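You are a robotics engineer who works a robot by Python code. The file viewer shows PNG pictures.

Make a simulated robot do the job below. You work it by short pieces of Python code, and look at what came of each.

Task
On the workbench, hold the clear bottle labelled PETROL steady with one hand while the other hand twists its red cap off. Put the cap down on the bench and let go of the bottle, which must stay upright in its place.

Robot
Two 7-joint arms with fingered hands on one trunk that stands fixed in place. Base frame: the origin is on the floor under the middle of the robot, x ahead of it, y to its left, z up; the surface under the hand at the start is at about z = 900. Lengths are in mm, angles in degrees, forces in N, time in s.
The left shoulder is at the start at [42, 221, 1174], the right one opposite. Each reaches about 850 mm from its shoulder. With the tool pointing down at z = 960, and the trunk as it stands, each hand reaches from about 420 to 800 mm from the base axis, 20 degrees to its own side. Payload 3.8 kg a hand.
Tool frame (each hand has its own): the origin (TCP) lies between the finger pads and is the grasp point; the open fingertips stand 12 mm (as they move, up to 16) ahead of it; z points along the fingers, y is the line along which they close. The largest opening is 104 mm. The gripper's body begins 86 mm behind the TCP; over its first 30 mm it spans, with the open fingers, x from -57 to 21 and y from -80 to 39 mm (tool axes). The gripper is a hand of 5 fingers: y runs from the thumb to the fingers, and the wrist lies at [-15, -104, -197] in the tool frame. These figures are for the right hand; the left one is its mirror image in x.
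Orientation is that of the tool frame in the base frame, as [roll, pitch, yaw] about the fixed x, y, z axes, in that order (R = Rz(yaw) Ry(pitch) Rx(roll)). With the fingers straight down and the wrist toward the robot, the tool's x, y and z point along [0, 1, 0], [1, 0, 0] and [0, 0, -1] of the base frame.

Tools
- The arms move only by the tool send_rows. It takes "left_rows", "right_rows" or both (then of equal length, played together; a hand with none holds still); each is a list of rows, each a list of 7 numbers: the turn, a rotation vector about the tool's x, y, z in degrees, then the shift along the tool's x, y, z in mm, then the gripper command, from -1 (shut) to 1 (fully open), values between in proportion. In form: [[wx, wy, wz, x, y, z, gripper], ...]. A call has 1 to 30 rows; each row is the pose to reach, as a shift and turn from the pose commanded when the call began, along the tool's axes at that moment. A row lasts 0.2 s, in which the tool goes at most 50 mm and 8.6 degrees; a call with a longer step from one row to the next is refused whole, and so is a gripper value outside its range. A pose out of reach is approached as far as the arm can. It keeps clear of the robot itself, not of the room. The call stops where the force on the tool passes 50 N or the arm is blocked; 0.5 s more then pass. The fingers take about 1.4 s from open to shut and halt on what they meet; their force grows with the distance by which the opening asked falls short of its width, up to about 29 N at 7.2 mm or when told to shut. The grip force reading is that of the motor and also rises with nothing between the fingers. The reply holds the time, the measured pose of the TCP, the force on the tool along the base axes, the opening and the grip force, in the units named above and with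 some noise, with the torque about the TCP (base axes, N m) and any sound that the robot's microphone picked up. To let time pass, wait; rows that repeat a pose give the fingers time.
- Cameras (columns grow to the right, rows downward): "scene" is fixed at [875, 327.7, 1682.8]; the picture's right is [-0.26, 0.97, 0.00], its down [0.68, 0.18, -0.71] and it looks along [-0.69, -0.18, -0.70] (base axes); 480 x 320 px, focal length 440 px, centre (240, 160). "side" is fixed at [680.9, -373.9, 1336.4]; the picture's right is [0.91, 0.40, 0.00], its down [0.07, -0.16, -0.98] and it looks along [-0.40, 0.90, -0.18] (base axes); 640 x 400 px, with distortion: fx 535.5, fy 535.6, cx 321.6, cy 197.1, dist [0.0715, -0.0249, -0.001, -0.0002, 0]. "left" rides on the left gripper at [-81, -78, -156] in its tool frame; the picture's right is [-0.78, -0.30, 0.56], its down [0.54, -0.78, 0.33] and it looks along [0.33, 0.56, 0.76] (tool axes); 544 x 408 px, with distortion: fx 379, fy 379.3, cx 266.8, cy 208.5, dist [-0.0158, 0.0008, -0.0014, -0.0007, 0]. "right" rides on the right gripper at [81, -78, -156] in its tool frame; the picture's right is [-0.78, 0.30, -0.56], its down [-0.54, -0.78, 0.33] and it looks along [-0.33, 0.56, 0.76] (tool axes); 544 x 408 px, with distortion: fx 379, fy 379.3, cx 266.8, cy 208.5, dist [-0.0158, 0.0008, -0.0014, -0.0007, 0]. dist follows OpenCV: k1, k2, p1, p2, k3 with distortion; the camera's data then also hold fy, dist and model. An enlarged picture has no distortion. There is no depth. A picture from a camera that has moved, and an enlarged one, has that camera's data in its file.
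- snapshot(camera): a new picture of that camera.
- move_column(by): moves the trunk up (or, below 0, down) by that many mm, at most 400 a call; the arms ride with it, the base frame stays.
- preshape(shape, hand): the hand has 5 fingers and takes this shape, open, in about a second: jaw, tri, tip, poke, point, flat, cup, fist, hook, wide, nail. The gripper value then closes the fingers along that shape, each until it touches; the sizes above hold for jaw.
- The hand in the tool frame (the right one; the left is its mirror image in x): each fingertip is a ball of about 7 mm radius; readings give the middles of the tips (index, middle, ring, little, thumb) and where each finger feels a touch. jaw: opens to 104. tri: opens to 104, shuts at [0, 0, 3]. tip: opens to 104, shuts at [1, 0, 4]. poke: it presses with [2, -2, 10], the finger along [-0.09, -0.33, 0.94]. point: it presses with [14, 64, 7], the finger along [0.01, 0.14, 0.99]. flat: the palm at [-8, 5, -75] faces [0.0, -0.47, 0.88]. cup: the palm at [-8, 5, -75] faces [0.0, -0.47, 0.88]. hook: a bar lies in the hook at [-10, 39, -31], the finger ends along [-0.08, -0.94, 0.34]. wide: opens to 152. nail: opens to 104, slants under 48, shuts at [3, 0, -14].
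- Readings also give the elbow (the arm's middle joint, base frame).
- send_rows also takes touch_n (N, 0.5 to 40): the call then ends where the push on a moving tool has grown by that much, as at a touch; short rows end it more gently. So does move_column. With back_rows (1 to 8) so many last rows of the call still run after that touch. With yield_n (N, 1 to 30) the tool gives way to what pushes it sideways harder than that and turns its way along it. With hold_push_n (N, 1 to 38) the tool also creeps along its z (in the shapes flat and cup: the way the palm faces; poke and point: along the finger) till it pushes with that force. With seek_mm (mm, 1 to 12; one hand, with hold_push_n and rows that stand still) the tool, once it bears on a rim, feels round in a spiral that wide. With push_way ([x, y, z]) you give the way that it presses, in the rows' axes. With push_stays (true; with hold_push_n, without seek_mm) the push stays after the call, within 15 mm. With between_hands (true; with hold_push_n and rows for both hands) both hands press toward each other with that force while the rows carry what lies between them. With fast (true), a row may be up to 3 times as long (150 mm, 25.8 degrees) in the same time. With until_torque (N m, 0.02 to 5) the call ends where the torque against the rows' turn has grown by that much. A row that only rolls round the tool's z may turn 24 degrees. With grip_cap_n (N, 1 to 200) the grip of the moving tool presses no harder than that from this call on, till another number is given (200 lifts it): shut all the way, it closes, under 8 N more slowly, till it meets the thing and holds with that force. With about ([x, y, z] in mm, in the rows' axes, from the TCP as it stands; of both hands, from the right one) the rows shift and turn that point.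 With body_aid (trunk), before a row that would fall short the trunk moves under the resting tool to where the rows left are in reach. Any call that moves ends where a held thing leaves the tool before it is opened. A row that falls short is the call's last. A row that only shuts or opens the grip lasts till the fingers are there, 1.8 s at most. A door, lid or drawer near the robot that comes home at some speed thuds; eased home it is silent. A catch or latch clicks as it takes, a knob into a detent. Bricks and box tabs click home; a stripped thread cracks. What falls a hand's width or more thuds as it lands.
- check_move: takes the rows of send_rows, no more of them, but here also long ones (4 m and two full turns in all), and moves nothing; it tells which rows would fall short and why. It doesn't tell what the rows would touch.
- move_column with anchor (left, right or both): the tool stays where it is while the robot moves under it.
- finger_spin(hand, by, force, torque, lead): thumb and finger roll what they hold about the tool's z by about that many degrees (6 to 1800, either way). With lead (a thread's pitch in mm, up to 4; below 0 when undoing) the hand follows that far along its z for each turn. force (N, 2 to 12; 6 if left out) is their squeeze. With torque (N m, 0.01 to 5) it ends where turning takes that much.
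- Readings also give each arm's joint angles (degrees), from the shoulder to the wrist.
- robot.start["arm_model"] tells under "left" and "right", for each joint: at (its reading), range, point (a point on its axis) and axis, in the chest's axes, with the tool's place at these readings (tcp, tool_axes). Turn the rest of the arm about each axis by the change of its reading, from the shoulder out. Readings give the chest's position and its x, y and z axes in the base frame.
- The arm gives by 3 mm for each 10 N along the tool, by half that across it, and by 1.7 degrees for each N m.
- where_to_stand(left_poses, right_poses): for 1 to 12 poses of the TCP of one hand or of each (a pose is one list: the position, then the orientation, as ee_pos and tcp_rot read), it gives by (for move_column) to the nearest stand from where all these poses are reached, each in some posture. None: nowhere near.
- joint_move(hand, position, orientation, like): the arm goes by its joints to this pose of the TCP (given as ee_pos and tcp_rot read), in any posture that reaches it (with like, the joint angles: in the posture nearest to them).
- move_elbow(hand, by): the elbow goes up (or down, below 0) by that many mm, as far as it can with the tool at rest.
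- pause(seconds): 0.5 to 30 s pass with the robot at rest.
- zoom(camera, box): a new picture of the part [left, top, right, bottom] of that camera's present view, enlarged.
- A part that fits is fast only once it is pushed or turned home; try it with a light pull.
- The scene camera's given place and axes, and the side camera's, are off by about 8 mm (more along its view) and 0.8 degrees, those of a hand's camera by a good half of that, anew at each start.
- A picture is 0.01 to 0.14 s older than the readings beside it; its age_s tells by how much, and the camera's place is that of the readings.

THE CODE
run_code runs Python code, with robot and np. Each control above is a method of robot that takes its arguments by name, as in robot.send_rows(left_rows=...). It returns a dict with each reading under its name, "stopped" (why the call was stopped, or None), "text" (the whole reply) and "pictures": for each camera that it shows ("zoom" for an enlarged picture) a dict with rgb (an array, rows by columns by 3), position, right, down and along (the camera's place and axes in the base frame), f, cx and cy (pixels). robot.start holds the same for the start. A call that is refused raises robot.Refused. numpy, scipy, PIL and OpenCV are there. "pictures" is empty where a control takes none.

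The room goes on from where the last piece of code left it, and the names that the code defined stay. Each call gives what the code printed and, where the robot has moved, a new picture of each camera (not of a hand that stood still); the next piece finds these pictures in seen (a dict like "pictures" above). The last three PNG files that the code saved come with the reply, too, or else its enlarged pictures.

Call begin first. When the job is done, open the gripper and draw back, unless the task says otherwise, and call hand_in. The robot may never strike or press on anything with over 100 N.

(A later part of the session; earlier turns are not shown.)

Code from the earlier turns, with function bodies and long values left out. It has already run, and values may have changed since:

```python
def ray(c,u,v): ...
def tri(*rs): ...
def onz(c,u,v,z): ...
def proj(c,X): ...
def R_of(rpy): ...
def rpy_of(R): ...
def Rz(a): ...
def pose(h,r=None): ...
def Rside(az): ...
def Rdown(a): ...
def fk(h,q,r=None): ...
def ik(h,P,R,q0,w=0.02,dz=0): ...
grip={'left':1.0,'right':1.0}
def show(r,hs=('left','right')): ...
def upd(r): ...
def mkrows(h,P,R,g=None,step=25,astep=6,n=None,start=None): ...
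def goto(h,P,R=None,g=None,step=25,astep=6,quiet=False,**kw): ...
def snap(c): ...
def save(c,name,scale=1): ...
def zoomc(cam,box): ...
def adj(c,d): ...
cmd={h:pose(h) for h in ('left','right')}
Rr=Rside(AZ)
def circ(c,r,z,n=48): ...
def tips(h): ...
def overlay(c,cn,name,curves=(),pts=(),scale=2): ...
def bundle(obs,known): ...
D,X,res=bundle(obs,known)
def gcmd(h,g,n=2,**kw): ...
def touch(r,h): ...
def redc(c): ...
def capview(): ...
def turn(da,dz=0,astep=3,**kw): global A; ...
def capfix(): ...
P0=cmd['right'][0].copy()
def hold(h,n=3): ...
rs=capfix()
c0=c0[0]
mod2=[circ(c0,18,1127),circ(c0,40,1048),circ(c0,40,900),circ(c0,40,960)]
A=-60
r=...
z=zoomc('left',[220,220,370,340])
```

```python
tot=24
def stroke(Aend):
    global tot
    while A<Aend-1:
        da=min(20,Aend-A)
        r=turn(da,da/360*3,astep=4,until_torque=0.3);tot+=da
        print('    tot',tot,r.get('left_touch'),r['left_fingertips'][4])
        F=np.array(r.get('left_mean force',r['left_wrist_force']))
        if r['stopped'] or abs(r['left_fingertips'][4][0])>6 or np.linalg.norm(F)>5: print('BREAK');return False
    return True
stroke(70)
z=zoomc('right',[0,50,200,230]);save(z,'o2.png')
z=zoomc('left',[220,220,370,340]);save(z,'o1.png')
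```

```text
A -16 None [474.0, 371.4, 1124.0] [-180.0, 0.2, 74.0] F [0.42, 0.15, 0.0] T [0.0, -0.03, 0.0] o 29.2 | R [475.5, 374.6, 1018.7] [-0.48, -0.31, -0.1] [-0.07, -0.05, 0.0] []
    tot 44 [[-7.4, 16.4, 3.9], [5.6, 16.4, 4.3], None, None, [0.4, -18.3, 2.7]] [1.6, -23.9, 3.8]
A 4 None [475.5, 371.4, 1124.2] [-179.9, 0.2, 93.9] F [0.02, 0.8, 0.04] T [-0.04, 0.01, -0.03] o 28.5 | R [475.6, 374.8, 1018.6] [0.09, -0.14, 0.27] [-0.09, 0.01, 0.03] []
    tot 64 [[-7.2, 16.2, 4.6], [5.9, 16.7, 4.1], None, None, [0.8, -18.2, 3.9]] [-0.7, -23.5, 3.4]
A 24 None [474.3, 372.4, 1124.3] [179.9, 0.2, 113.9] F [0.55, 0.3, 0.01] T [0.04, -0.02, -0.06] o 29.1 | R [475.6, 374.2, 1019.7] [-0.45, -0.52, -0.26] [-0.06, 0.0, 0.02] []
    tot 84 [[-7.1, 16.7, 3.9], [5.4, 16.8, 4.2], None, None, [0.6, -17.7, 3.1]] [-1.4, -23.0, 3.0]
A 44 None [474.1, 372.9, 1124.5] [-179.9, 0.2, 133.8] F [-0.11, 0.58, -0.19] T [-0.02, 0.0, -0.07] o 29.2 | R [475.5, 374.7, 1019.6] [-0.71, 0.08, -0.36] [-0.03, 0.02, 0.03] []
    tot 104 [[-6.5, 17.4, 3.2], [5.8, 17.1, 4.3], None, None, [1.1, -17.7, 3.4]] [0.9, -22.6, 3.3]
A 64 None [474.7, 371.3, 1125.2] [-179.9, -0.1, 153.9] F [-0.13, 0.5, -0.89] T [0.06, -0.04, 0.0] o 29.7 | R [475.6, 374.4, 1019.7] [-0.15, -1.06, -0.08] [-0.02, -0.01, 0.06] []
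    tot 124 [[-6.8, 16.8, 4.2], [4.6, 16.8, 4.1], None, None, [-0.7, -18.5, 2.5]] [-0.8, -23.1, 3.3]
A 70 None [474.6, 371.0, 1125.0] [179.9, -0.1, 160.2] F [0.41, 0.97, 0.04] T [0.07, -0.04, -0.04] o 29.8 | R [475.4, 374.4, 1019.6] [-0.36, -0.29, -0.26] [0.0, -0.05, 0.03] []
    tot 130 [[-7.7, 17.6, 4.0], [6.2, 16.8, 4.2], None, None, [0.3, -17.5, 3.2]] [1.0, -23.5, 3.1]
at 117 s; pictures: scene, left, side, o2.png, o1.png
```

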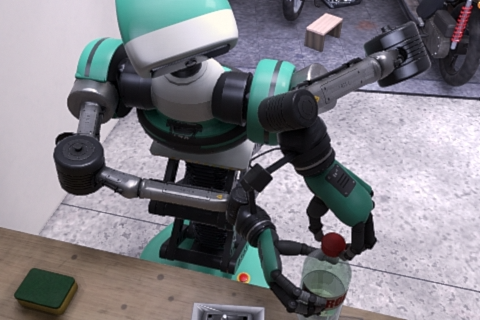

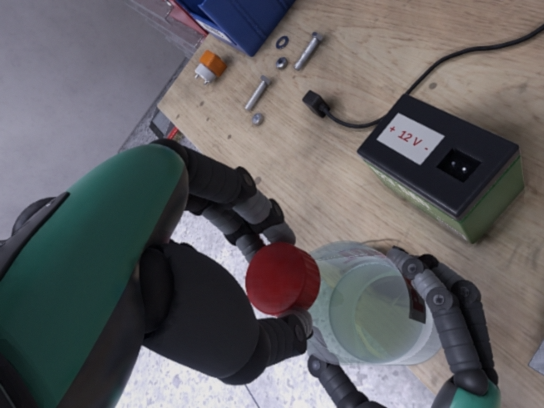

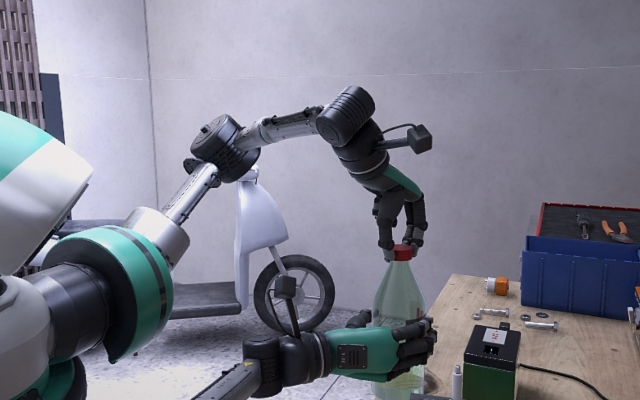

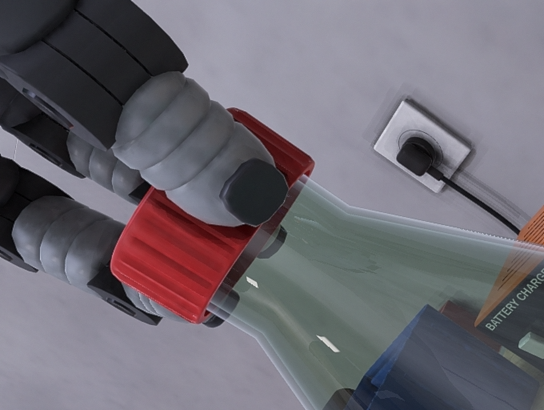

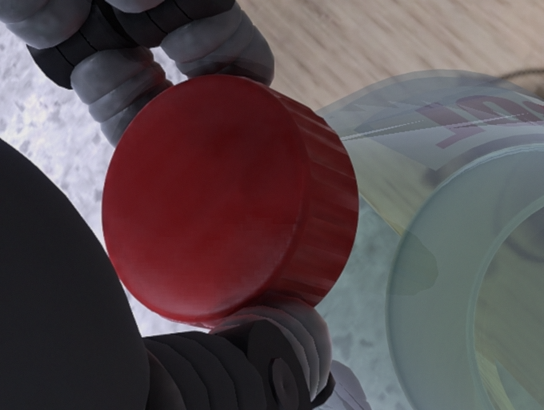

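```python
def pulltest(dmax=4):
    P=cmd['left'][0].copy();R=cmd['left'][1]
    for d in range(1,dmax+1):
        goto('left',P+[0,0,d],R,quiet=True);r=hold('left',2)
        F=r['left_mean force'];print('  pull',d,r['left_ee_pos'],F,r['right_mean force'])
        if F[2]<-2.0:
            goto('left',P,R,quiet=True);return False
    return True
def regrip(Astart=-60):
    global A
    gcmd('left',56/52-1,3)
    P=cmd['left'][0].copy()
    r=goto('left',P,Rdown(Astart),astep=6,quiet=True);A=Astart
    for o in (40,34):
        r=gcmd('left',o/52-1,2,grip_cap_n=10)
    print('light',r['left_ee_pos'],touch(r,'left'))
    r=gcmd('left',-1,4,grip_cap_n=10);print('grip',r['left_opening'],r['left_grasp_force'],r['left_ee_pos'],touch(r,'left'),r['right_grasp_force'])
free=pulltest();print('free',free)
if not free:
    regrip();stroke(70)
    free=pulltest();print('free',free)
z=zoomc('right',[0,50,200,230]);save(z,'o2.png')
z=zoomc('side',[350,210,450,280]);save(z,'o1.png')
```

```text
pull 1 [474.4, 371.2, 1125.4] [1.14, 0.39, -1.84] [-1.27, -0.29, -0.5]
  pull 2 [476.1, 372.3, 1124.5] [0.46, 0.34, -2.68] [-0.75, -0.48, 0.25]
free False
light [474.1, 369.8, 1125.4] {'left_mean force': [-0.18, 0.25, -0.08]}
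grip 27.2 10.1 [474.1, 369.7, 1125.1] {'left_mean force': [-0.19, 0.04, 0.34], 'left_touch': [[-6.9, 14.7, 3.9], [8.4, 17.4, 4.5], None, None, [0.6, -18.1, 2.6]]} 20.1
A -40 None [474.8, 371.4, 1124.9] [-180.0, 0.3, 49.9] F [-0.28, -0.26, -0.02] T [0.0, 0.01, -0.02] o 27.7 | R [475.8, 375.0, 1019.3] [0.29, 0.35, 0.02] [0.0, 0.0, 0.03] []
    tot 150 [[-6.6, 15.2, 4.2], [7.6, 17.0, 4.4], None, None, [0.6, -18.1, 3.3]] [-0.1, -23.3, 3.1]
A -20 None [472.8, 371.5, 1124.9] [179.9, 0.4, 69.9] F [1.13, -0.37, 0.27] T [-0.03, -0.01, -0.06] o 27.3 | R [475.3, 375.2, 1019.2] [-1.34, 0.93, -0.16] [-0.06, -0.04, 0.06] []
    tot 170 [[-6.9, 15.2, 4.0], [6.9, 16.9, 4.6], None, None, [0.9, -18.7, 3.4]] [-0.3, -22.6, 2.0]
A 0 None [472.6, 371.2, 1125.3] [179.8, 0.2, 89.9] F [1.77, 0.25, -0.21] T [-0.02, -0.03, -0.02] o 27.6 | R [475.3, 374.5, 1019.4] [-1.85, -0.74, -0.14] [-0.03, -0.12, 0.0] []
    tot 190 [[-8.3, 16.9, 3.9], [6.8, 16.1, 3.7], None, None, [-1.7, -18.4, 2.6]] [-2.0, -22.2, 3.3]
A 20 None [472.9, 371.4, 1125.4] [179.9, 0.2, 109.9] F [1.76, 0.4, -0.1] T [0.02, -0.07, -0.05] o 27.4 | R [475.4, 374.8, 1019.3] [-1.55, -0.23, -0.18] [-0.05, -0.09, 0.05] []
    tot 210 [[-7.1, 16.1, 3.6], [6.6, 16.7, 4.0], None, None, [0.1, -17.7, 3.9]] [-0.1, -22.5, 3.0]
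A 40 None [473.2, 370.0, 1125.0] [180.0, 0.0, 130.0] F [2.24, 0.65, 0.14] T [0.02, -0.09, -0.05] o 27.4 | R [475.2, 374.6, 1019.3] [-2.38, 0.04, 0.34] [-0.08, -0.12, 0.06] []
    tot 230 [[-8.1, 16.0, 4.3], [6.3, 16.6, 4.3], None, None, [0.1, -18.9, 3.1]] [-1.4, -22.7, 3.2]
A 60 None [473.3, 370.3, 1125.5] [179.9, -0.2, 150.2] F [2.16, 0.5, -0.52] T [0.09, -0.06, 0.0] o 27.4 | R [475.3, 374.7, 1019.3] [-2.17, -0.54, 0.15] [-0.03, -0.11, 0.02] []
    tot 250 [[-8.4, 15.2, 3.6], [6.7, 17.2, 4.0], None, None, [-0.5, -18.0, 2.4]] [-1.4, -22.7, 3.2]
A 70 None [473.6, 370.5, 1125.3] [-179.9, -0.3, 160.3] F [2.23, 0.47, 0.44] T [0.09, -0.03, -0.05] o 27.4 | R [475.4, 374.8, 1019.3] [-1.95, 0.23, -0.08] [-0.03, -0.11, -0.01] []
    tot 260 [[-7.8, 15.7, 3.3], [6.2, 16.6, 3.8], None, None, [-0.3, -18.4, 3.5]] [-0.2, -22.6, 3.3]
  pull 1 [475.4, 370.9, 1127.0] [1.43, 0.06, -1.11] [-1.77, -0.09, 0.23]
  pull 2 [474.5, 372.0, 1126.7] [1.76, -0.14, -2.94] [-1.88, -0.02, -0.14]
free False
at 144 s; pictures: scene, left, side, o2.png, o1.png
```

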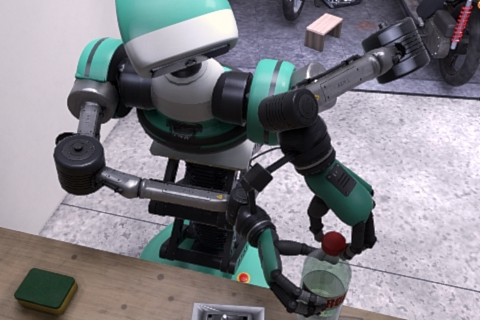

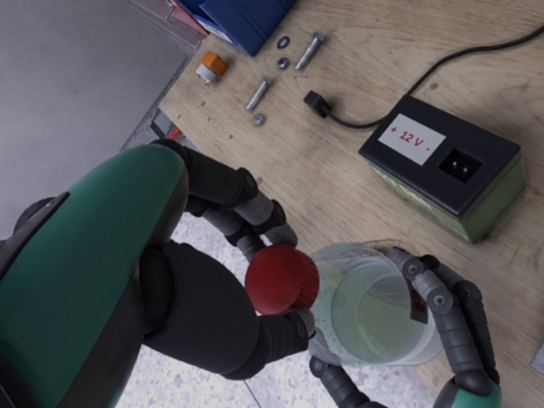

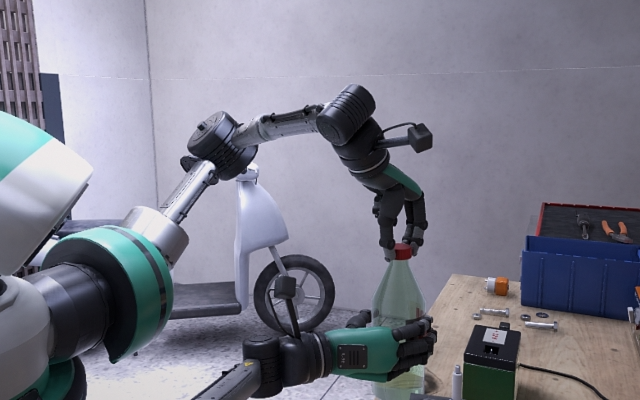

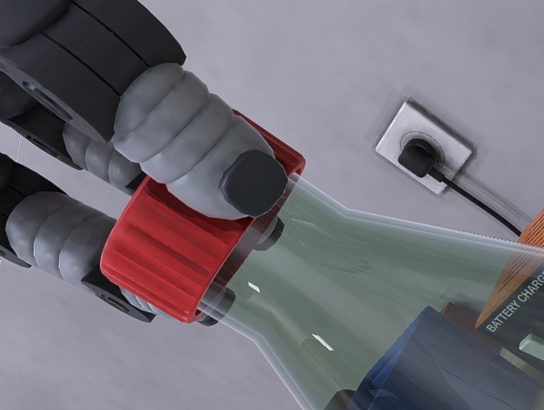

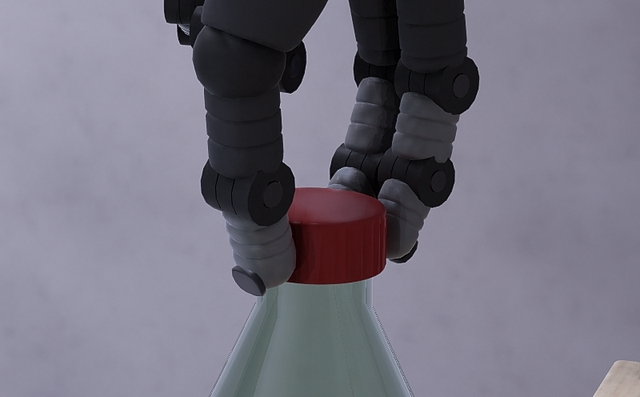

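```python
print(cmd['left'][0])
cmd_P=cmd['left'][0]+[1.5,0.5,0.8]
goto('left',cmd_P,quiet=True)
regrip();ok=stroke(70)
free=pulltest();print('free',free)
z=zoomc('right',[0,50,200,230]);save(z,'o2.png')
z=zoomc('side',[350,210,450,280]);save(z,'o1.png')
```

```text
[ 475.25  372.3  1126.62]
light [476.5, 372.4, 1126.5] {'left_mean force': [-0.02, -0.07, 0.03], 'left_touch': [None, None, None, None, [1.8, -17.8, 3.5]]}
grip 30.8 9.9 [476.6, 372.5, 1126.3] {'left_mean force': [-0.06, -0.07, -0.03], 'left_touch': [[-6.7, 16.9, 3.9], [5.3, 17.5, 4.2], None, None, [0.5, -18.1, 3.6]]} 19.7
A -40 None [476.2, 372.2, 1126.5] [179.9, -0.1, 50.0] F [-0.88, 0.08, 0.32] T [0.02, -0.02, -0.05] o 30.6 | R [475.8, 374.6, 1019.2] [1.0, -0.32, 0.5] [-0.03, 0.01, 0.02] []
    tot 280 [[-7.0, 17.8, 3.3], [6.1, 17.2, 3.9], None, None, [0.3, -17.8, 2.6]] [1.0, -23.0, 2.3]
A -20 None [476.6, 371.6, 1127.3] [-179.9, 0.2, 69.8] F [-0.69, 0.7, -0.01] T [-0.03, -0.01, -0.03] o 30.1 | R [475.3, 373.2, 1020.1] [0.9, -0.9, -0.12] [-0.07, -0.02, 0.05] []
    tot 300 [[-7.1, 17.2, 3.2], [6.4, 16.9, 3.9], None, None, [0.8, -17.8, 2.2]] [0.4, -23.1, 3.8]
A 0 None [475.8, 371.3, 1127.5] [-180.0, 0.2, 89.9] F [-0.65, 0.82, -0.14] T [0.01, 0.04, -0.02] o 29.5 | R [475.0, 373.3, 1020.0] [0.97, -1.28, 0.14] [0.01, 0.06, 0.0] []
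    tot 320 [[-7.3, 16.1, 3.5], [6.0, 17.1, 4.3], None, None, [-0.1, -18.1, 2.6]] [0.4, -23.1, 3.8]
A 20 None [475.9, 371.6, 1127.7] [-179.9, -0.3, 110.1] F [-0.95, 0.78, 0.26] T [-0.02, 0.05, -0.03] o 29.5 | R [475.1, 373.6, 1020.0] [1.06, -0.57, 0.15] [-0.07, 0.07, 0.0] []
    tot 340 [[-7.2, 16.7, 2.7], [6.4, 15.6, 3.8], None, None, [0.4, -18.2, 3.8]] [-1.0, -23.0, 2.6]
A 40 None [476.1, 371.5, 1127.9] [-179.7, -0.1, 130.0] F [-1.73, 0.1, 0.16] T [0.02, -0.01, 0.01] o 29.6 | R [475.3, 373.6, 1019.9] [2.11, -0.15, 0.05] [-0.07, 0.07, 0.0] []
    tot 360 [[-8.4, 16.5, 3.5], [5.9, 17.4, 4.0], None, None, [-0.2, -17.8, 2.8]] [0.4, -23.2, 2.9]
A 60 None [475.6, 372.8, 1127.7] [-180.0, -0.1, 150.0] F [-1.23, 0.13, 0.09] T [-0.01, -0.01, -0.02] o 29.6 | R [475.9, 374.1, 1019.4] [1.41, 0.5, -0.05] [-0.04, 0.07, 0.03] []
    tot 380 [[-7.6, 16.7, 4.2], [6.8, 17.1, 4.1], None, None, [0.3, -18.0, 3.0]] [0.4, -23.2, 2.9]
A 70 None [475.6, 372.5, 1127.9] [-179.8, -0.1, 159.9] F [-1.78, -0.14, -0.04] T [0.01, -0.01, 0.02] o 30.2 | R [476.0, 374.0, 1019.4] [2.34, 0.72, 0.05] [-0.11, 0.05, 0.05] []
    tot 390 [[-8.0, 16.5, 4.0], [6.4, 16.7, 4.0], None, None, [0.2, -17.6, 3.5]] [-0.5, -23.1, 3.3]
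  pull 1 [476.1, 371.9, 1130.3] [-1.65, 0.0, -0.59] [1.25, 0.76, 0.06]
  pull 2 [475.7, 370.9, 1130.3] [-0.37, 0.16, 0.01] [0.42, 0.33, -0.36]
  pull 3 [475.9, 371.3, 1131.2] [-0.03, -0.01, -0.22] [0.08, -0.02, -0.24]
  pull 4 [477.3, 371.4, 1132.0] [-0.67, -0.16, -0.23] [1.39, 0.4, 0.26]
free True
at 171 s; pictures: scene, left, side, o2.png, o1.png
```

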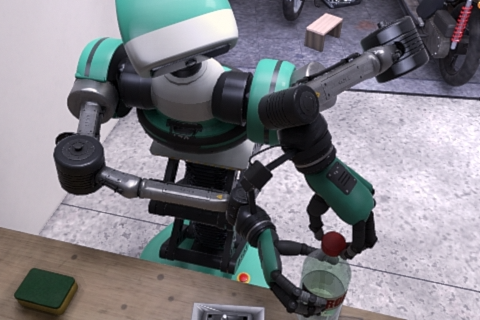

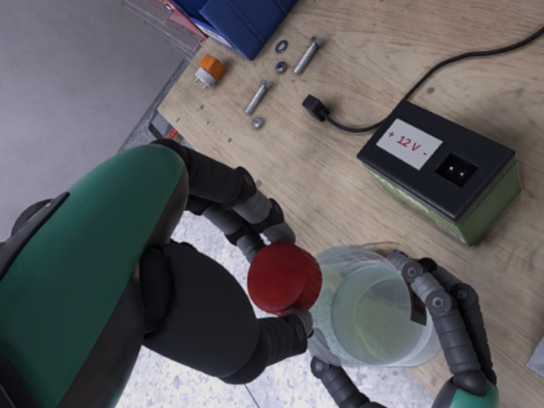

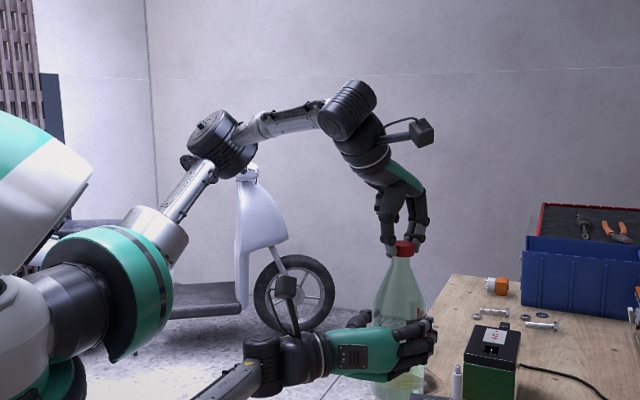

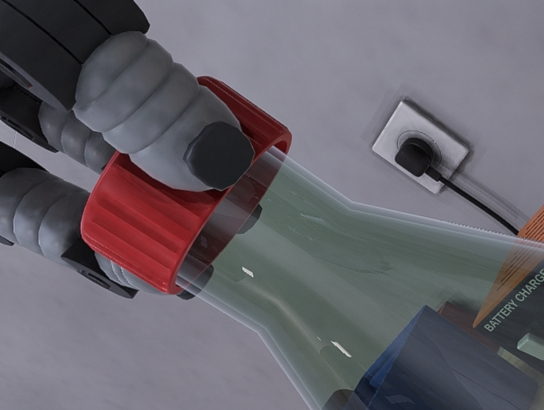

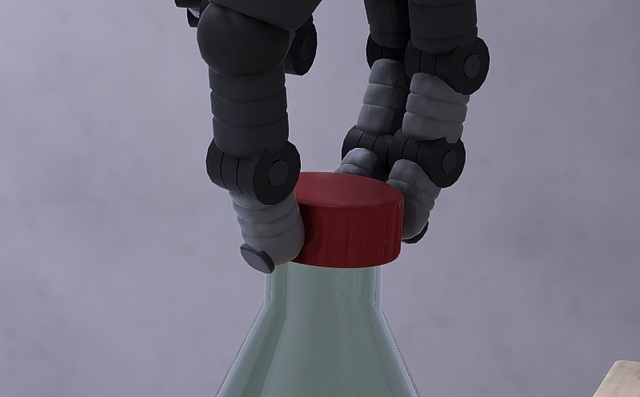

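```python
P=cmd['left'][0].copy()
r=goto('left',P+[-1,0,16],step=2,touch_n=3)
if not r['stopped']:
    r=goto('left',P+[-1,0,60],step=6,touch_n=3)
print(touch(r,'left'),touch(r,'right'));show(r)
z=zoomc('side',[330,180,470,290]);save(z,'o1.png')
c=snap('right');save(c,'o2.png')
```

```text
t 173.2 stopped None
  left [474.3, 371.4, 1147.9] [-179.9, 0.0, 159.8] F [-0.3, 0.4, 0.8] T [0.03, -0.01, 0.0] open 29.5 gf 9.9 q [4.8, 133.9, 34.1, 98.4, 99.1, -103.3, 92.0]
t 175.4 stopped None
  left [475.5, 370.6, 1192.4] [-179.9, -0.2, 159.9] F [-0.4, 0.0, 1.2] T [0.02, -0.01, -0.01] open 29.5 gf 10.1 q [4.6, 138.0, 36.2, 90.2, 101.1, -106.1, 86.4]
{'left_touch': [[-7.3, 16.9, 4.0], [6.3, 17.7, 3.9], None, None, [-0.6, -17.6, 3.4]]} {'right_touch': [[6.1, 39.8, 2.0], [-10.8, 39.3, 3.0], [-27.9, 39.2, 0.9], [-41.9, 36.8, -16.5], [-0.2, -39.0, -3.0]]}
t 175.4 stopped None
  left [475.5, 370.6, 1192.4] [-179.9, -0.2, 159.9] F [-0.4, 0.0, 1.2] T [0.02, -0.01, -0.01] open 29.5 gf 10.1 q [4.6, 138.0, 36.2, 90.2, 101.1, -106.1, 86.4]
  right [475.5, 373.8, 1019.5] [82.3, -89.9, 179.8] F [-0.1, 1.4, 0.5] T [-0.04, -0.04, 0.0] open 73.3 gf 20.2 q [102.9, -12.0, -98.7, 85.5, -6.9, -53.1, -169.4]
at 175 s; pictures: scene, left, side, o1.png, o2.png
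```

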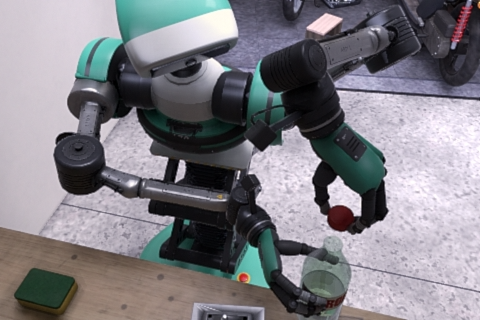

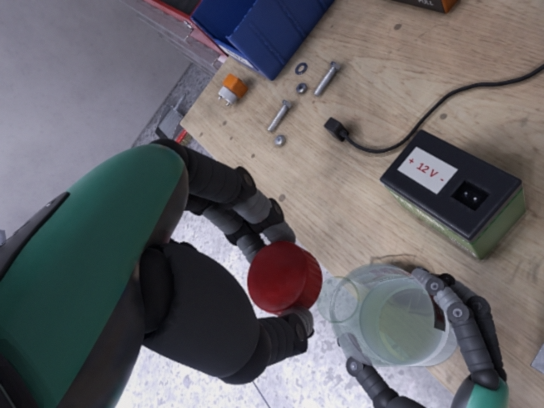

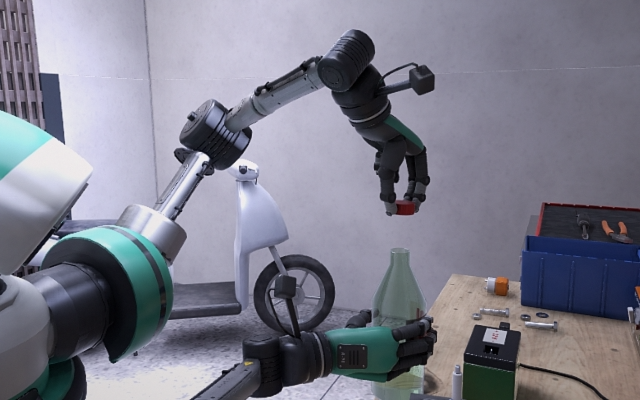

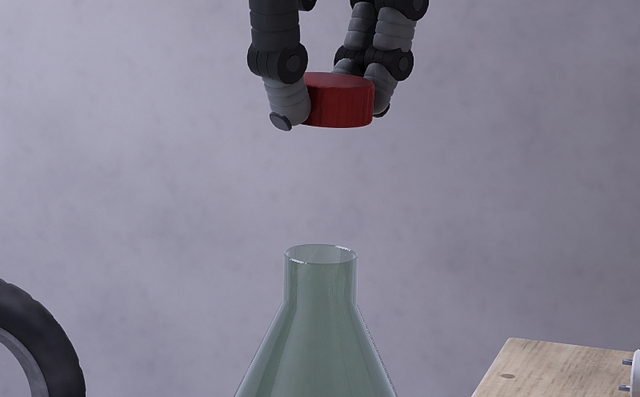

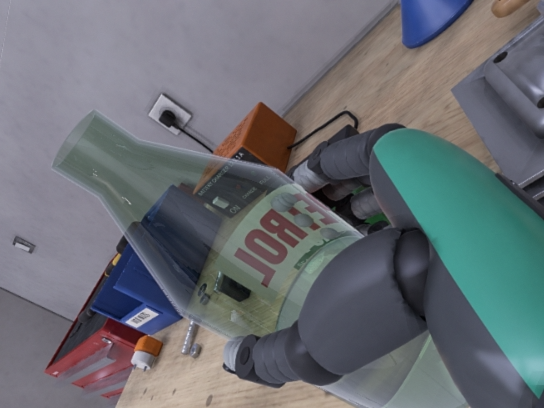

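```python
c=adj(seen['left'],D['left'])
for nm,u,v in [('nut',280,140),('bolt',279,116),('plug',337,128),('edge',205,145),('edge',290,232),('batt',381,180)]:
    print(nm,onz(c,u,v,905 if nm!='batt' else 975))
T=np.array([492,560,915.]);Rp=Rdown(-10)
rows=[mkrows('left',p,Rp,n=1)[0] for p in (T+[0,0,280],T+[0,0,100],T-[0,0,15])]
print(robot.check_move(left_rows=rows)['text'])
r=goto('left',T+[0,0,280],Rp,step=15,astep=5)
print(touch(r,'left'))
c=snap('left');overlay(c,'left','o1.png',[circ(T,18,900),circ(T,60,900)])
```

```text
nut [540.77 720.63 905.  ]
bolt [571.96 758.2  905.  ]
plug [606.06 641.54 905.  ]
edge [445.87 873.97 905.  ]
edge [443.79 587.22 905.  ]
batt [570.14 487.26 975.  ]
every row is in reach
left fingertips at the last pose, as now bent (base frame): [[511.0, 546.0, 895.0], [513.0, 564.0, 895.0], [491.0, 585.0, 964.0], [492.0, 597.0, 969.0], [469.0, 563.0, 896.0]]
t 179.1 stopped None
  left [491.9, 559.3, 1191.9] [-179.9, -0.1, 80.1] F [0.4, 0.2, 0.4] T [0.02, 0.0, -0.02] open 29.4 gf 10.3 q [-4.5, 118.4, 43.9, 51.2, 116.8, -90.8, -25.2]
{'left_touch': [[-6.7, 16.5, 3.9], [6.2, 17.3, 3.7], None, None, [0.0, -17.0, 3.4]]}
at 179 s; pictures: scene, left, side, o1.png
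```

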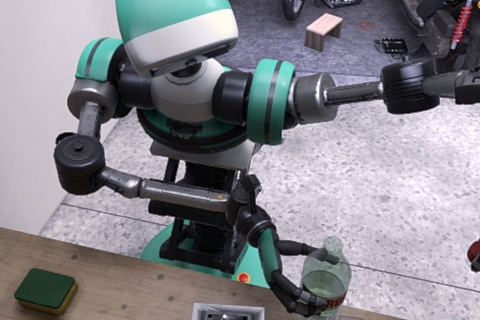

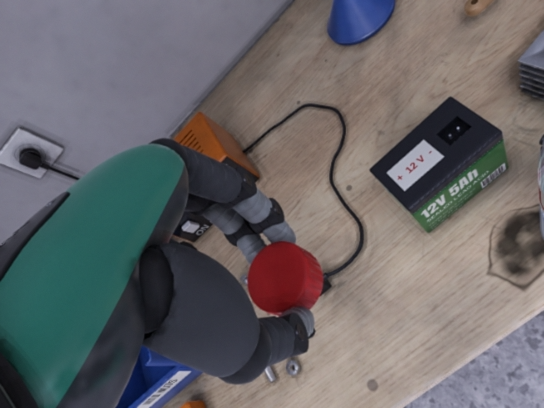

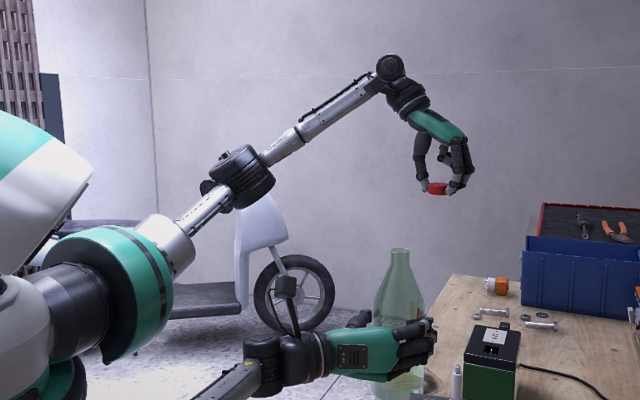

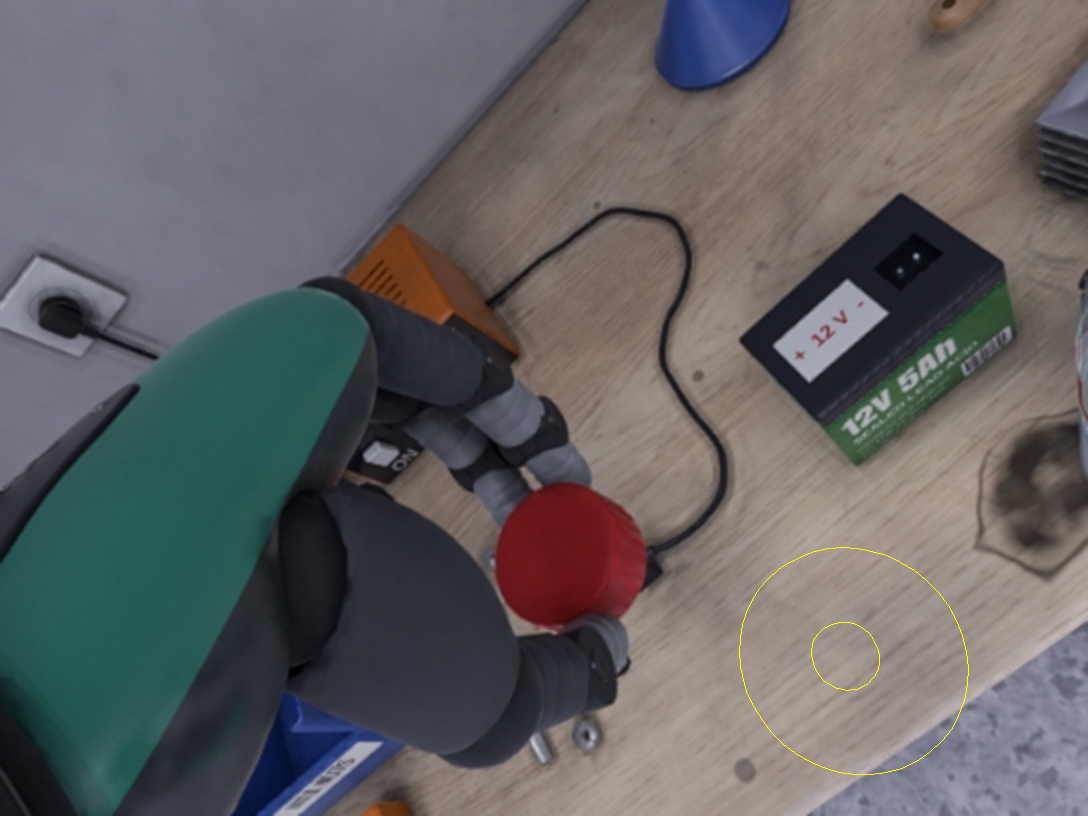

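```python
T=np.array([508,570,0.])
r=goto('left',T+[0,0,1010],Rp,step=18)
r=goto('left',T+[0,0,945],Rp,step=8,touch_n=4)
if not r['stopped']:
    r=goto('left',T+[0,0,900],Rp,step=2,touch_n=2)
r=hold('left');show(r);print(touch(r,'left'))
z=zoomc('left',[200,200,400,360]);save(z,'o1.png')
z=zoomc('side',[390,290,530,390]);save(z,'o2.png')
```

```text
t 181.8 stopped None
  left [506.0, 567.9, 1008.3] [180.0, 0.2, 80.3] F [-0.1, 0.5, -0.7] T [0.02, 0.04, -0.01] open 28.8 gf 9.3 q [-1.0, 93.3, 35.6, 77.3, 101.8, -76.1, -20.4]
t 184.8 stopped None
  left [508.0, 569.7, 943.7] [180.0, 0.2, 80.3] F [-0.5, -1.0, -0.7] T [0.0, 0.02, -0.02] open 28.8 gf 10.6 q [-2.2, 86.6, 32.9, 81.6, 97.1, -71.2, -20.8]
!! short 12.519984025548915 0.36055500081778297 stopped in row 18 (left hand): the force on the tool changed by as much as was asked; the commanded pose now lies on the row's line, as far along as the tool got
t 189.0 stopped stopped in row 18 (left hand): the force on the tool changed by as much as was asked; the commanded pose now lies on the row's line, as far along as the tool got
  left [507.5, 569.5, 912.5] [180.0, 0.2, 80.3] F [0.3, 0.2, -0.1] T [0.03, -0.02, 0.0] open 28.8 gf 9.8 q [-2.8, 83.4, 31.3, 82.8, 95.1, -68.8, -21.7]
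t 189.7 stopped None
  left [505.5, 569.0, 912.4] [179.9, 0.2, 80.3] F [0.9, -0.1, 0.4] T [0.0, -0.02, -0.02] open 28.8 gf 9.8 q [-2.8, 83.0, 31.6, 83.1, 94.7, -68.9, -21.5]
  right [475.5, 373.9, 1019.5] [124.2, -89.9, 137.8] F [-0.6, 0.2, -0.1] T [-0.09, -0.03, -0.01] open 73.2 gf 19.7 q [102.9, -12.0, -98.7, 85.5, -6.9, -53.1, -169.4]
{'left_mean force': [0.06, 0.04, 0.33], 'left_touch': [[-7.3, 17.5, 4.0], [5.7, 17.1, 4.0], None, None, [0.0, -17.9, 3.1]]}
at 190 s; pictures: scene, left, side, o1.png, o2.png
```

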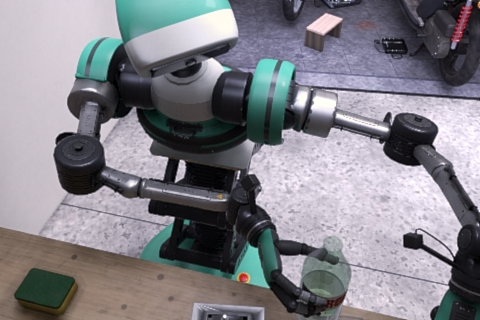

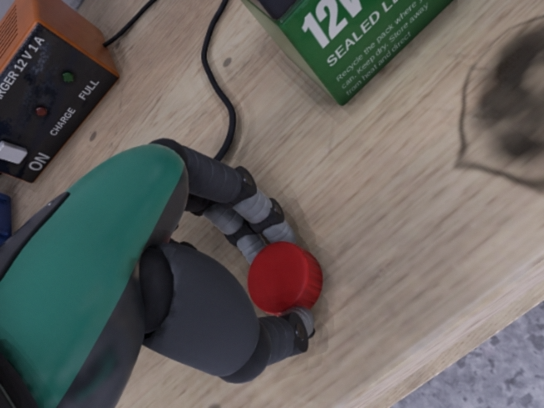

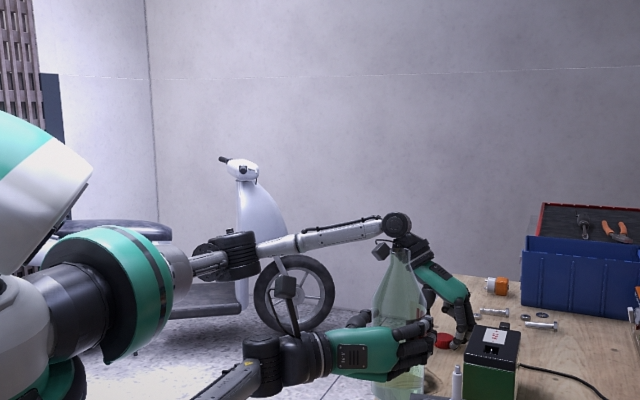

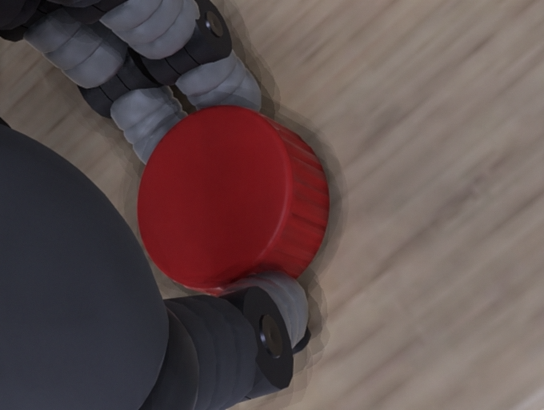

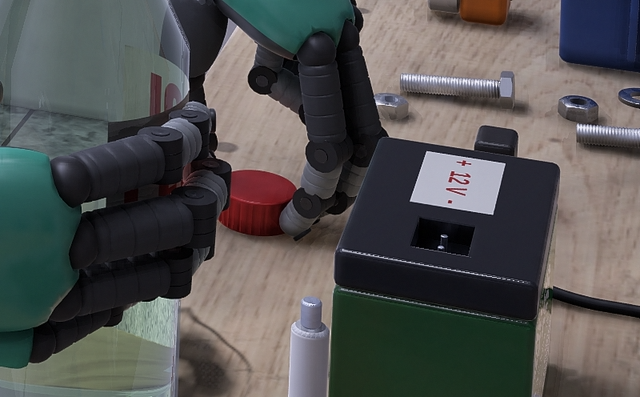

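```python
r=gcmd('left',38/52-1,3);print(touch(r,'left'))
r=gcmd('left',58/52-1,3);print(touch(r,'left'))
cmd['left']=(pose('left')[0],Rp)
r=goto('left',cmd['left'][0]+[0,0,40],step=6)
z=zoomc('left',[240,220,440,380]);save(z,'o1.png')
r=goto('left',[500,560,1120],step=18,g=1.0)
z=zoomc('side',[390,290,530,390]);save(z,'o2.png')
r=hold('right');print(touch(r,'right'),r['right_ft_torque'])
```

```text
{'left_mean force': [0.05, -0.01, 0.76], 'left_touch': [None, [13.3, 24.3, 11.8], None, None, None]}
{'left_mean force': [-0.3, -0.08, 0.52], 'left_touch': [None, [12.3, 35.1, 11.7], None, None, None]}
t 195.0 stopped None
  left [507.5, 568.2, 952.7] [180.0, 0.2, 80.3] F [-0.5, -0.1, 0.1] T [0.03, -0.02, -0.01] open 57.9 gf 0.1 q [-0.7, 87.0, 32.3, 81.2, 97.3, -72.1, -20.8]
t 197.4 stopped None
  left [501.9, 560.3, 1121.1] [180.0, 0.2, 80.3] F [0.0, 0.2, 0.8] T [0.02, -0.02, 0.0] open 97.9 gf 0.1 q [0.2, 108.8, 36.7, 65.1, 113.3, -82.9, -21.7]
{'right_mean force': [0.3, 0.69, 0.41], 'right_touch': [[6.0, 39.8, 1.7], [-11.5, 39.3, 2.4], [-27.4, 38.4, 0.4], [-41.1, 36.8, -16.1], [-0.5, -38.4, -3.3]]} [-0.06, -0.12, 0.01]
at 198 s; pictures: scene, left, side, o1.png, o2.png
```

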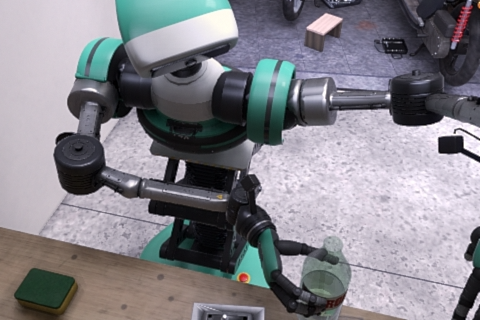

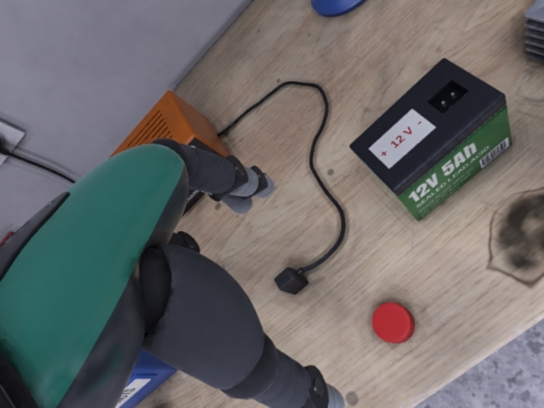

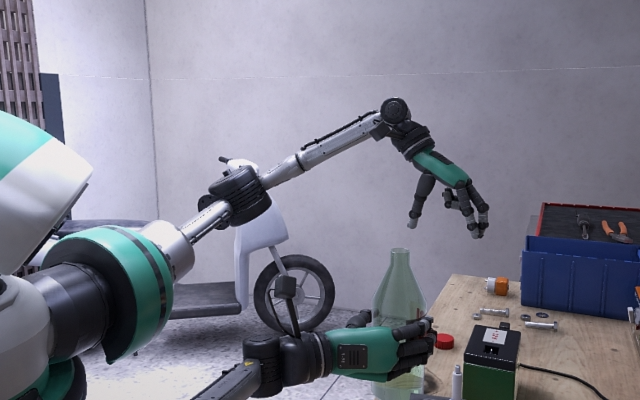

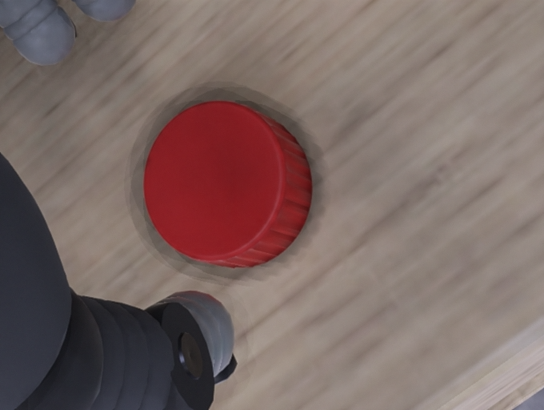

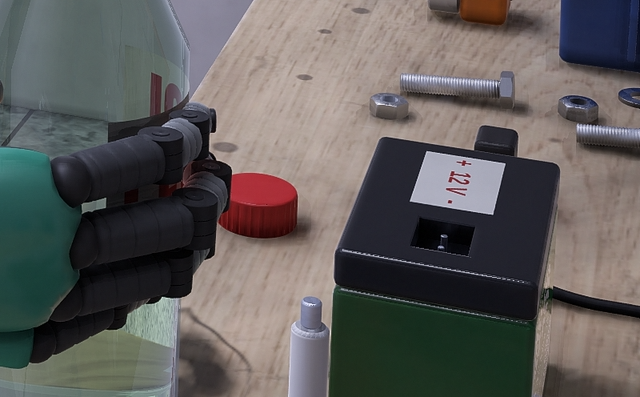

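```python
r=goto('left',[440,500,1250],step=18)
for o in (72,77,82,90,104):
    r=gcmd('right',o/52-1,3)
    print(o,r['right_opening'],r['right_grasp_force'],r['right_ft_torque'],touch(r,'right'))
r=upd(robot.pause(seconds=1));print(touch(r,'right'))
mod=[circ([474.3,373.2],15,1123),circ([474.3,373.2],40,1048),circ([474.3,373.2],40,900),circ([474.3,373.2],40,1018)]
z=zoomc('side',[300,230,520,400]);overlay(z,'side','o1.png',mod)
c=snap('left');overlay(c,'left','o2.png',mod,tips('right'))
```

```text
t 200.4 stopped None
  left [442.5, 502.2, 1251.6] [179.9, 0.2, 80.3] F [-0.9, 0.1, 0.4] T [-0.02, 0.01, 0.01] open 97.9 gf 0.2 q [9.3, 119.1, 41.3, 62.2, 116.8, -97.3, -14.2]
72 72.0 4.6 [-0.07, -0.08, 0.04] {'right_mean force': [0.44, 0.11, -0.14], 'right_touch': [[6.5, 38.5, 1.7], [-10.9, 38.2, 1.9], [-26.7, 37.9, 1.2], [-41.0, 35.7, -16.4], [0.3, -39.9, -3.9]]}
77 75.7 0.0 [0.01, 0.03, 0.0] {'right_mean force': [0.54, 0.48, -0.13]}
82 80.3 0.1 [-0.01, 0.01, 0.0] {'right_mean force': [-0.1, 0.04, -0.19]}
90 87.6 0.1 [-0.01, -0.01, -0.01] {'right_mean force': [0.21, -0.06, 0.14]}
104 102.5 0.2 [0.03, -0.03, 0.0] {'right_mean force': [-0.3, -0.18, 0.08]}
{'right_mean force': [0.2, -0.02, 0.19]}
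at 207 s; pictures: scene, right, left, side, o1.png, o2.png
```

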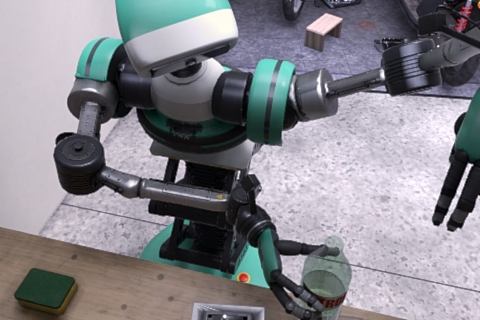

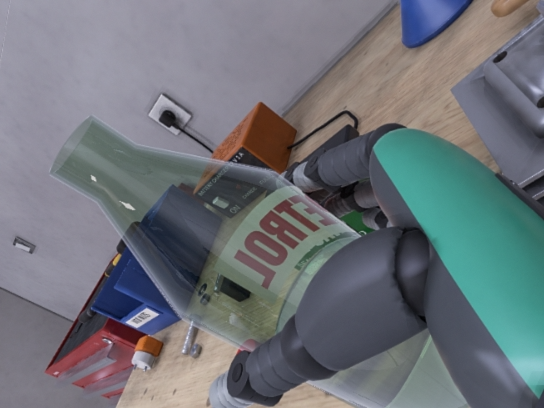

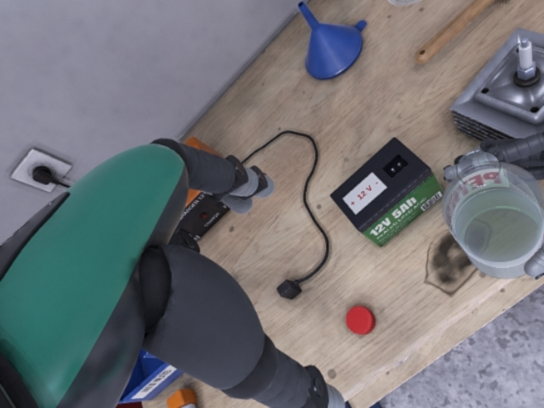

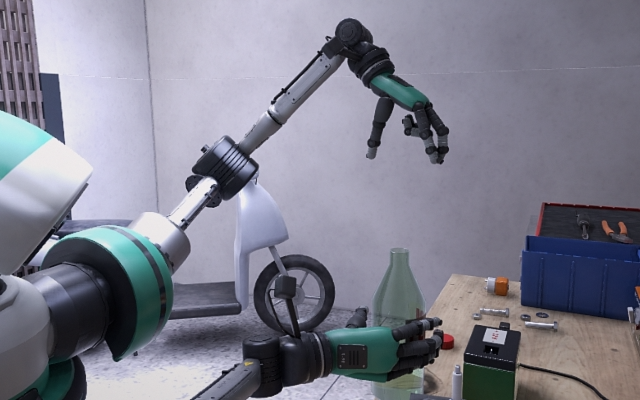

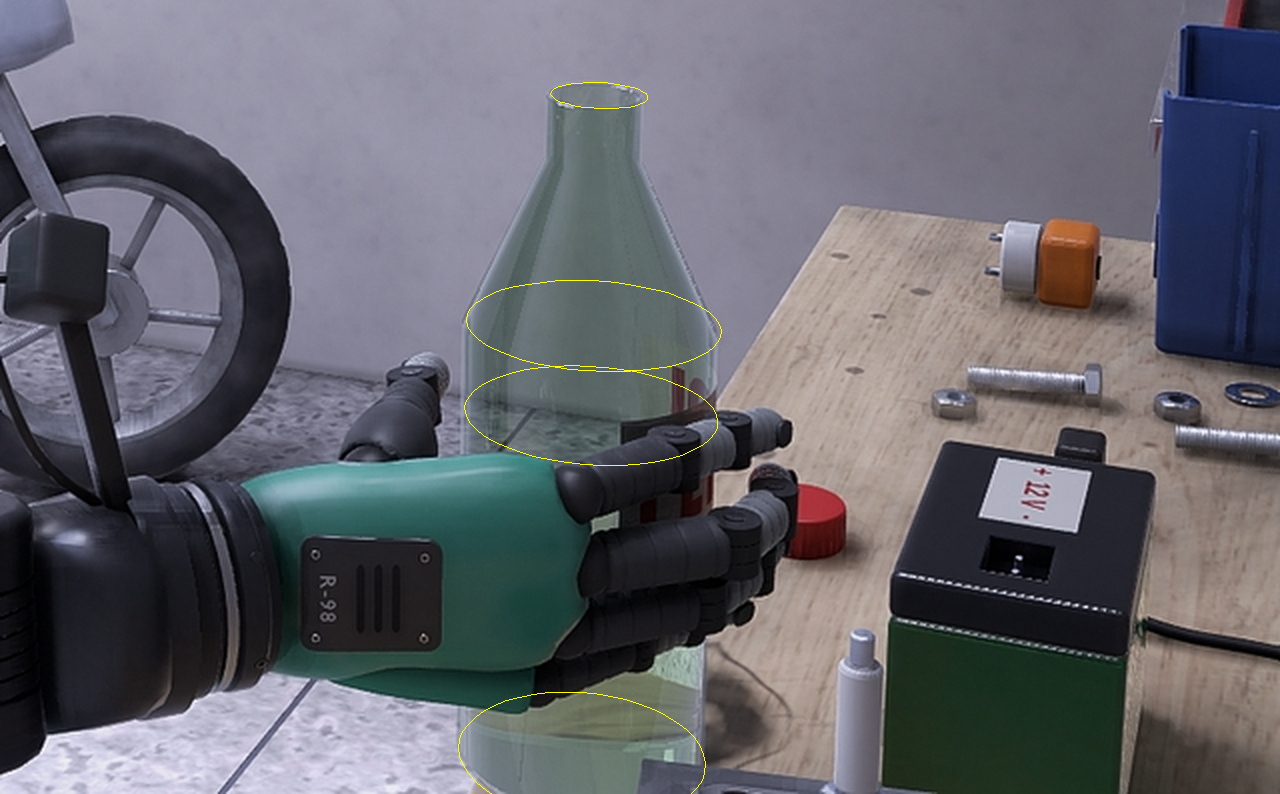

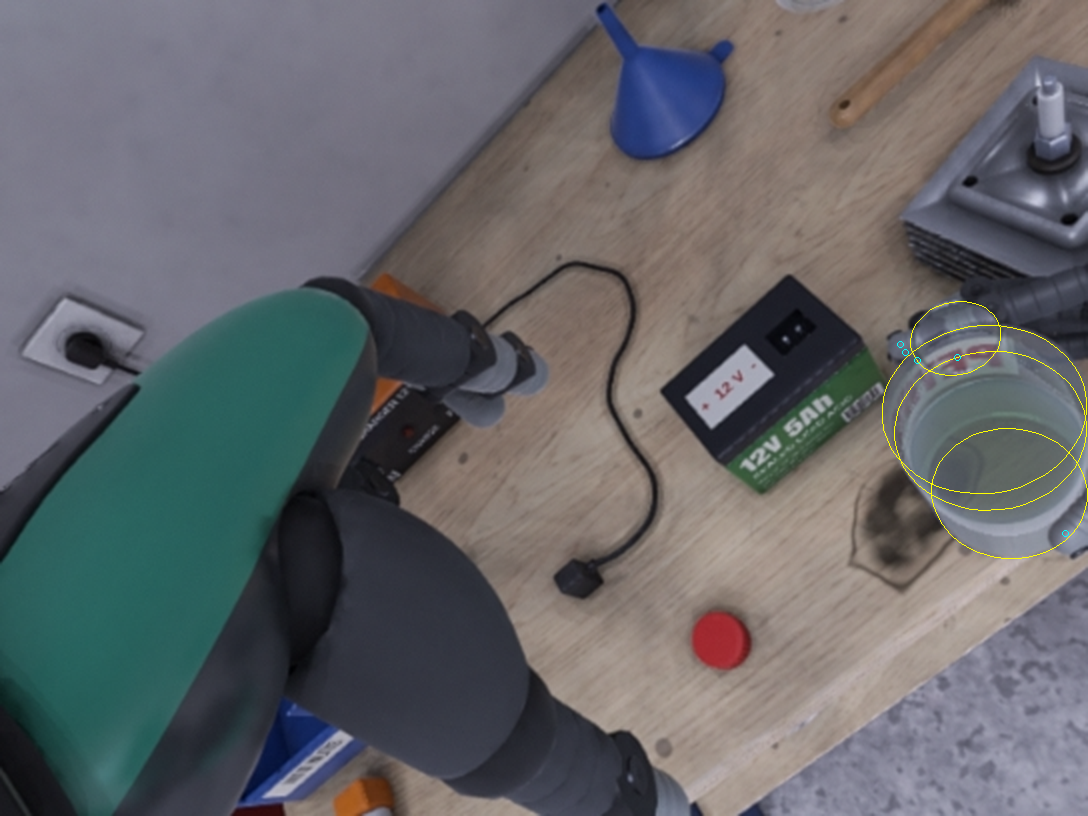

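```python
P=cmd['right'][0].copy()
r=goto('right',P-Rr[:,2]*90,Rr,step=8,touch_n=3)
if not r['stopped']:
    r=goto('right',P-Rr[:,2]*110+[0,0,70],Rr,step=12,touch_n=5)
if not r['stopped']:
    r=goto('right',[480,150,1150],Rr,step=15)
r=upd(robot.pause(seconds=2));show(r)
z=zoomc('side',[330,230,560,400]);overlay(z,'side','o1.png',mod[:3])
c=snap('left');save(c,'o2.png',2)
```

```text
t 212.0 stopped None
  right [462.9, 286.8, 1019.8] [53.6, -90.0, -151.5] F [-0.4, 0.8, 0.3] T [0.01, -0.02, 0.01] open 102.5 gf 0.0 q [111.6, 3.1, -104.9, 107.0, -6.9, -58.9, -161.1]
t 215.6 stopped None
  right [460.7, 267.5, 1090.5] [53.6, -90.0, -151.6] F [0.4, -0.7, 0.6] T [-0.01, -0.04, 0.01] open 102.5 gf 0.0 q [127.4, 7.2, -104.0, 112.3, 5.5, -56.4, -158.2]
t 218.0 stopped None
  right [477.1, 150.1, 1151.2] [53.6, -90.0, -151.5] F [-0.1, 0.7, 0.1] T [0.02, -0.01, -0.01] open 102.5 gf 0.1 q [142.8, 30.4, -110.2, 125.8, 8.9, -42.9, -154.4]
t 220.0 stopped None
  left [441.1, 502.4, 1250.0] [180.0, 0.2, 80.3] F [-0.3, -0.4, 0.6] T [0.02, 0.01, -0.02] open 97.9 gf 0.1 q [8.5, 119.0, 43.0, 61.6, 116.1, -97.9, -14.2]
  right [477.1, 150.2, 1151.1] [53.6, -90.0, -151.5] F [0.2, -0.4, -0.2] T [-0.02, 0.01, -0.01] open 102.5 gf 0.0 q [142.7, 30.4, -110.2, 125.8, 8.9, -43.0, -154.4]
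at 220 s; pictures: scene, right, side, o1.png, o2.png
```

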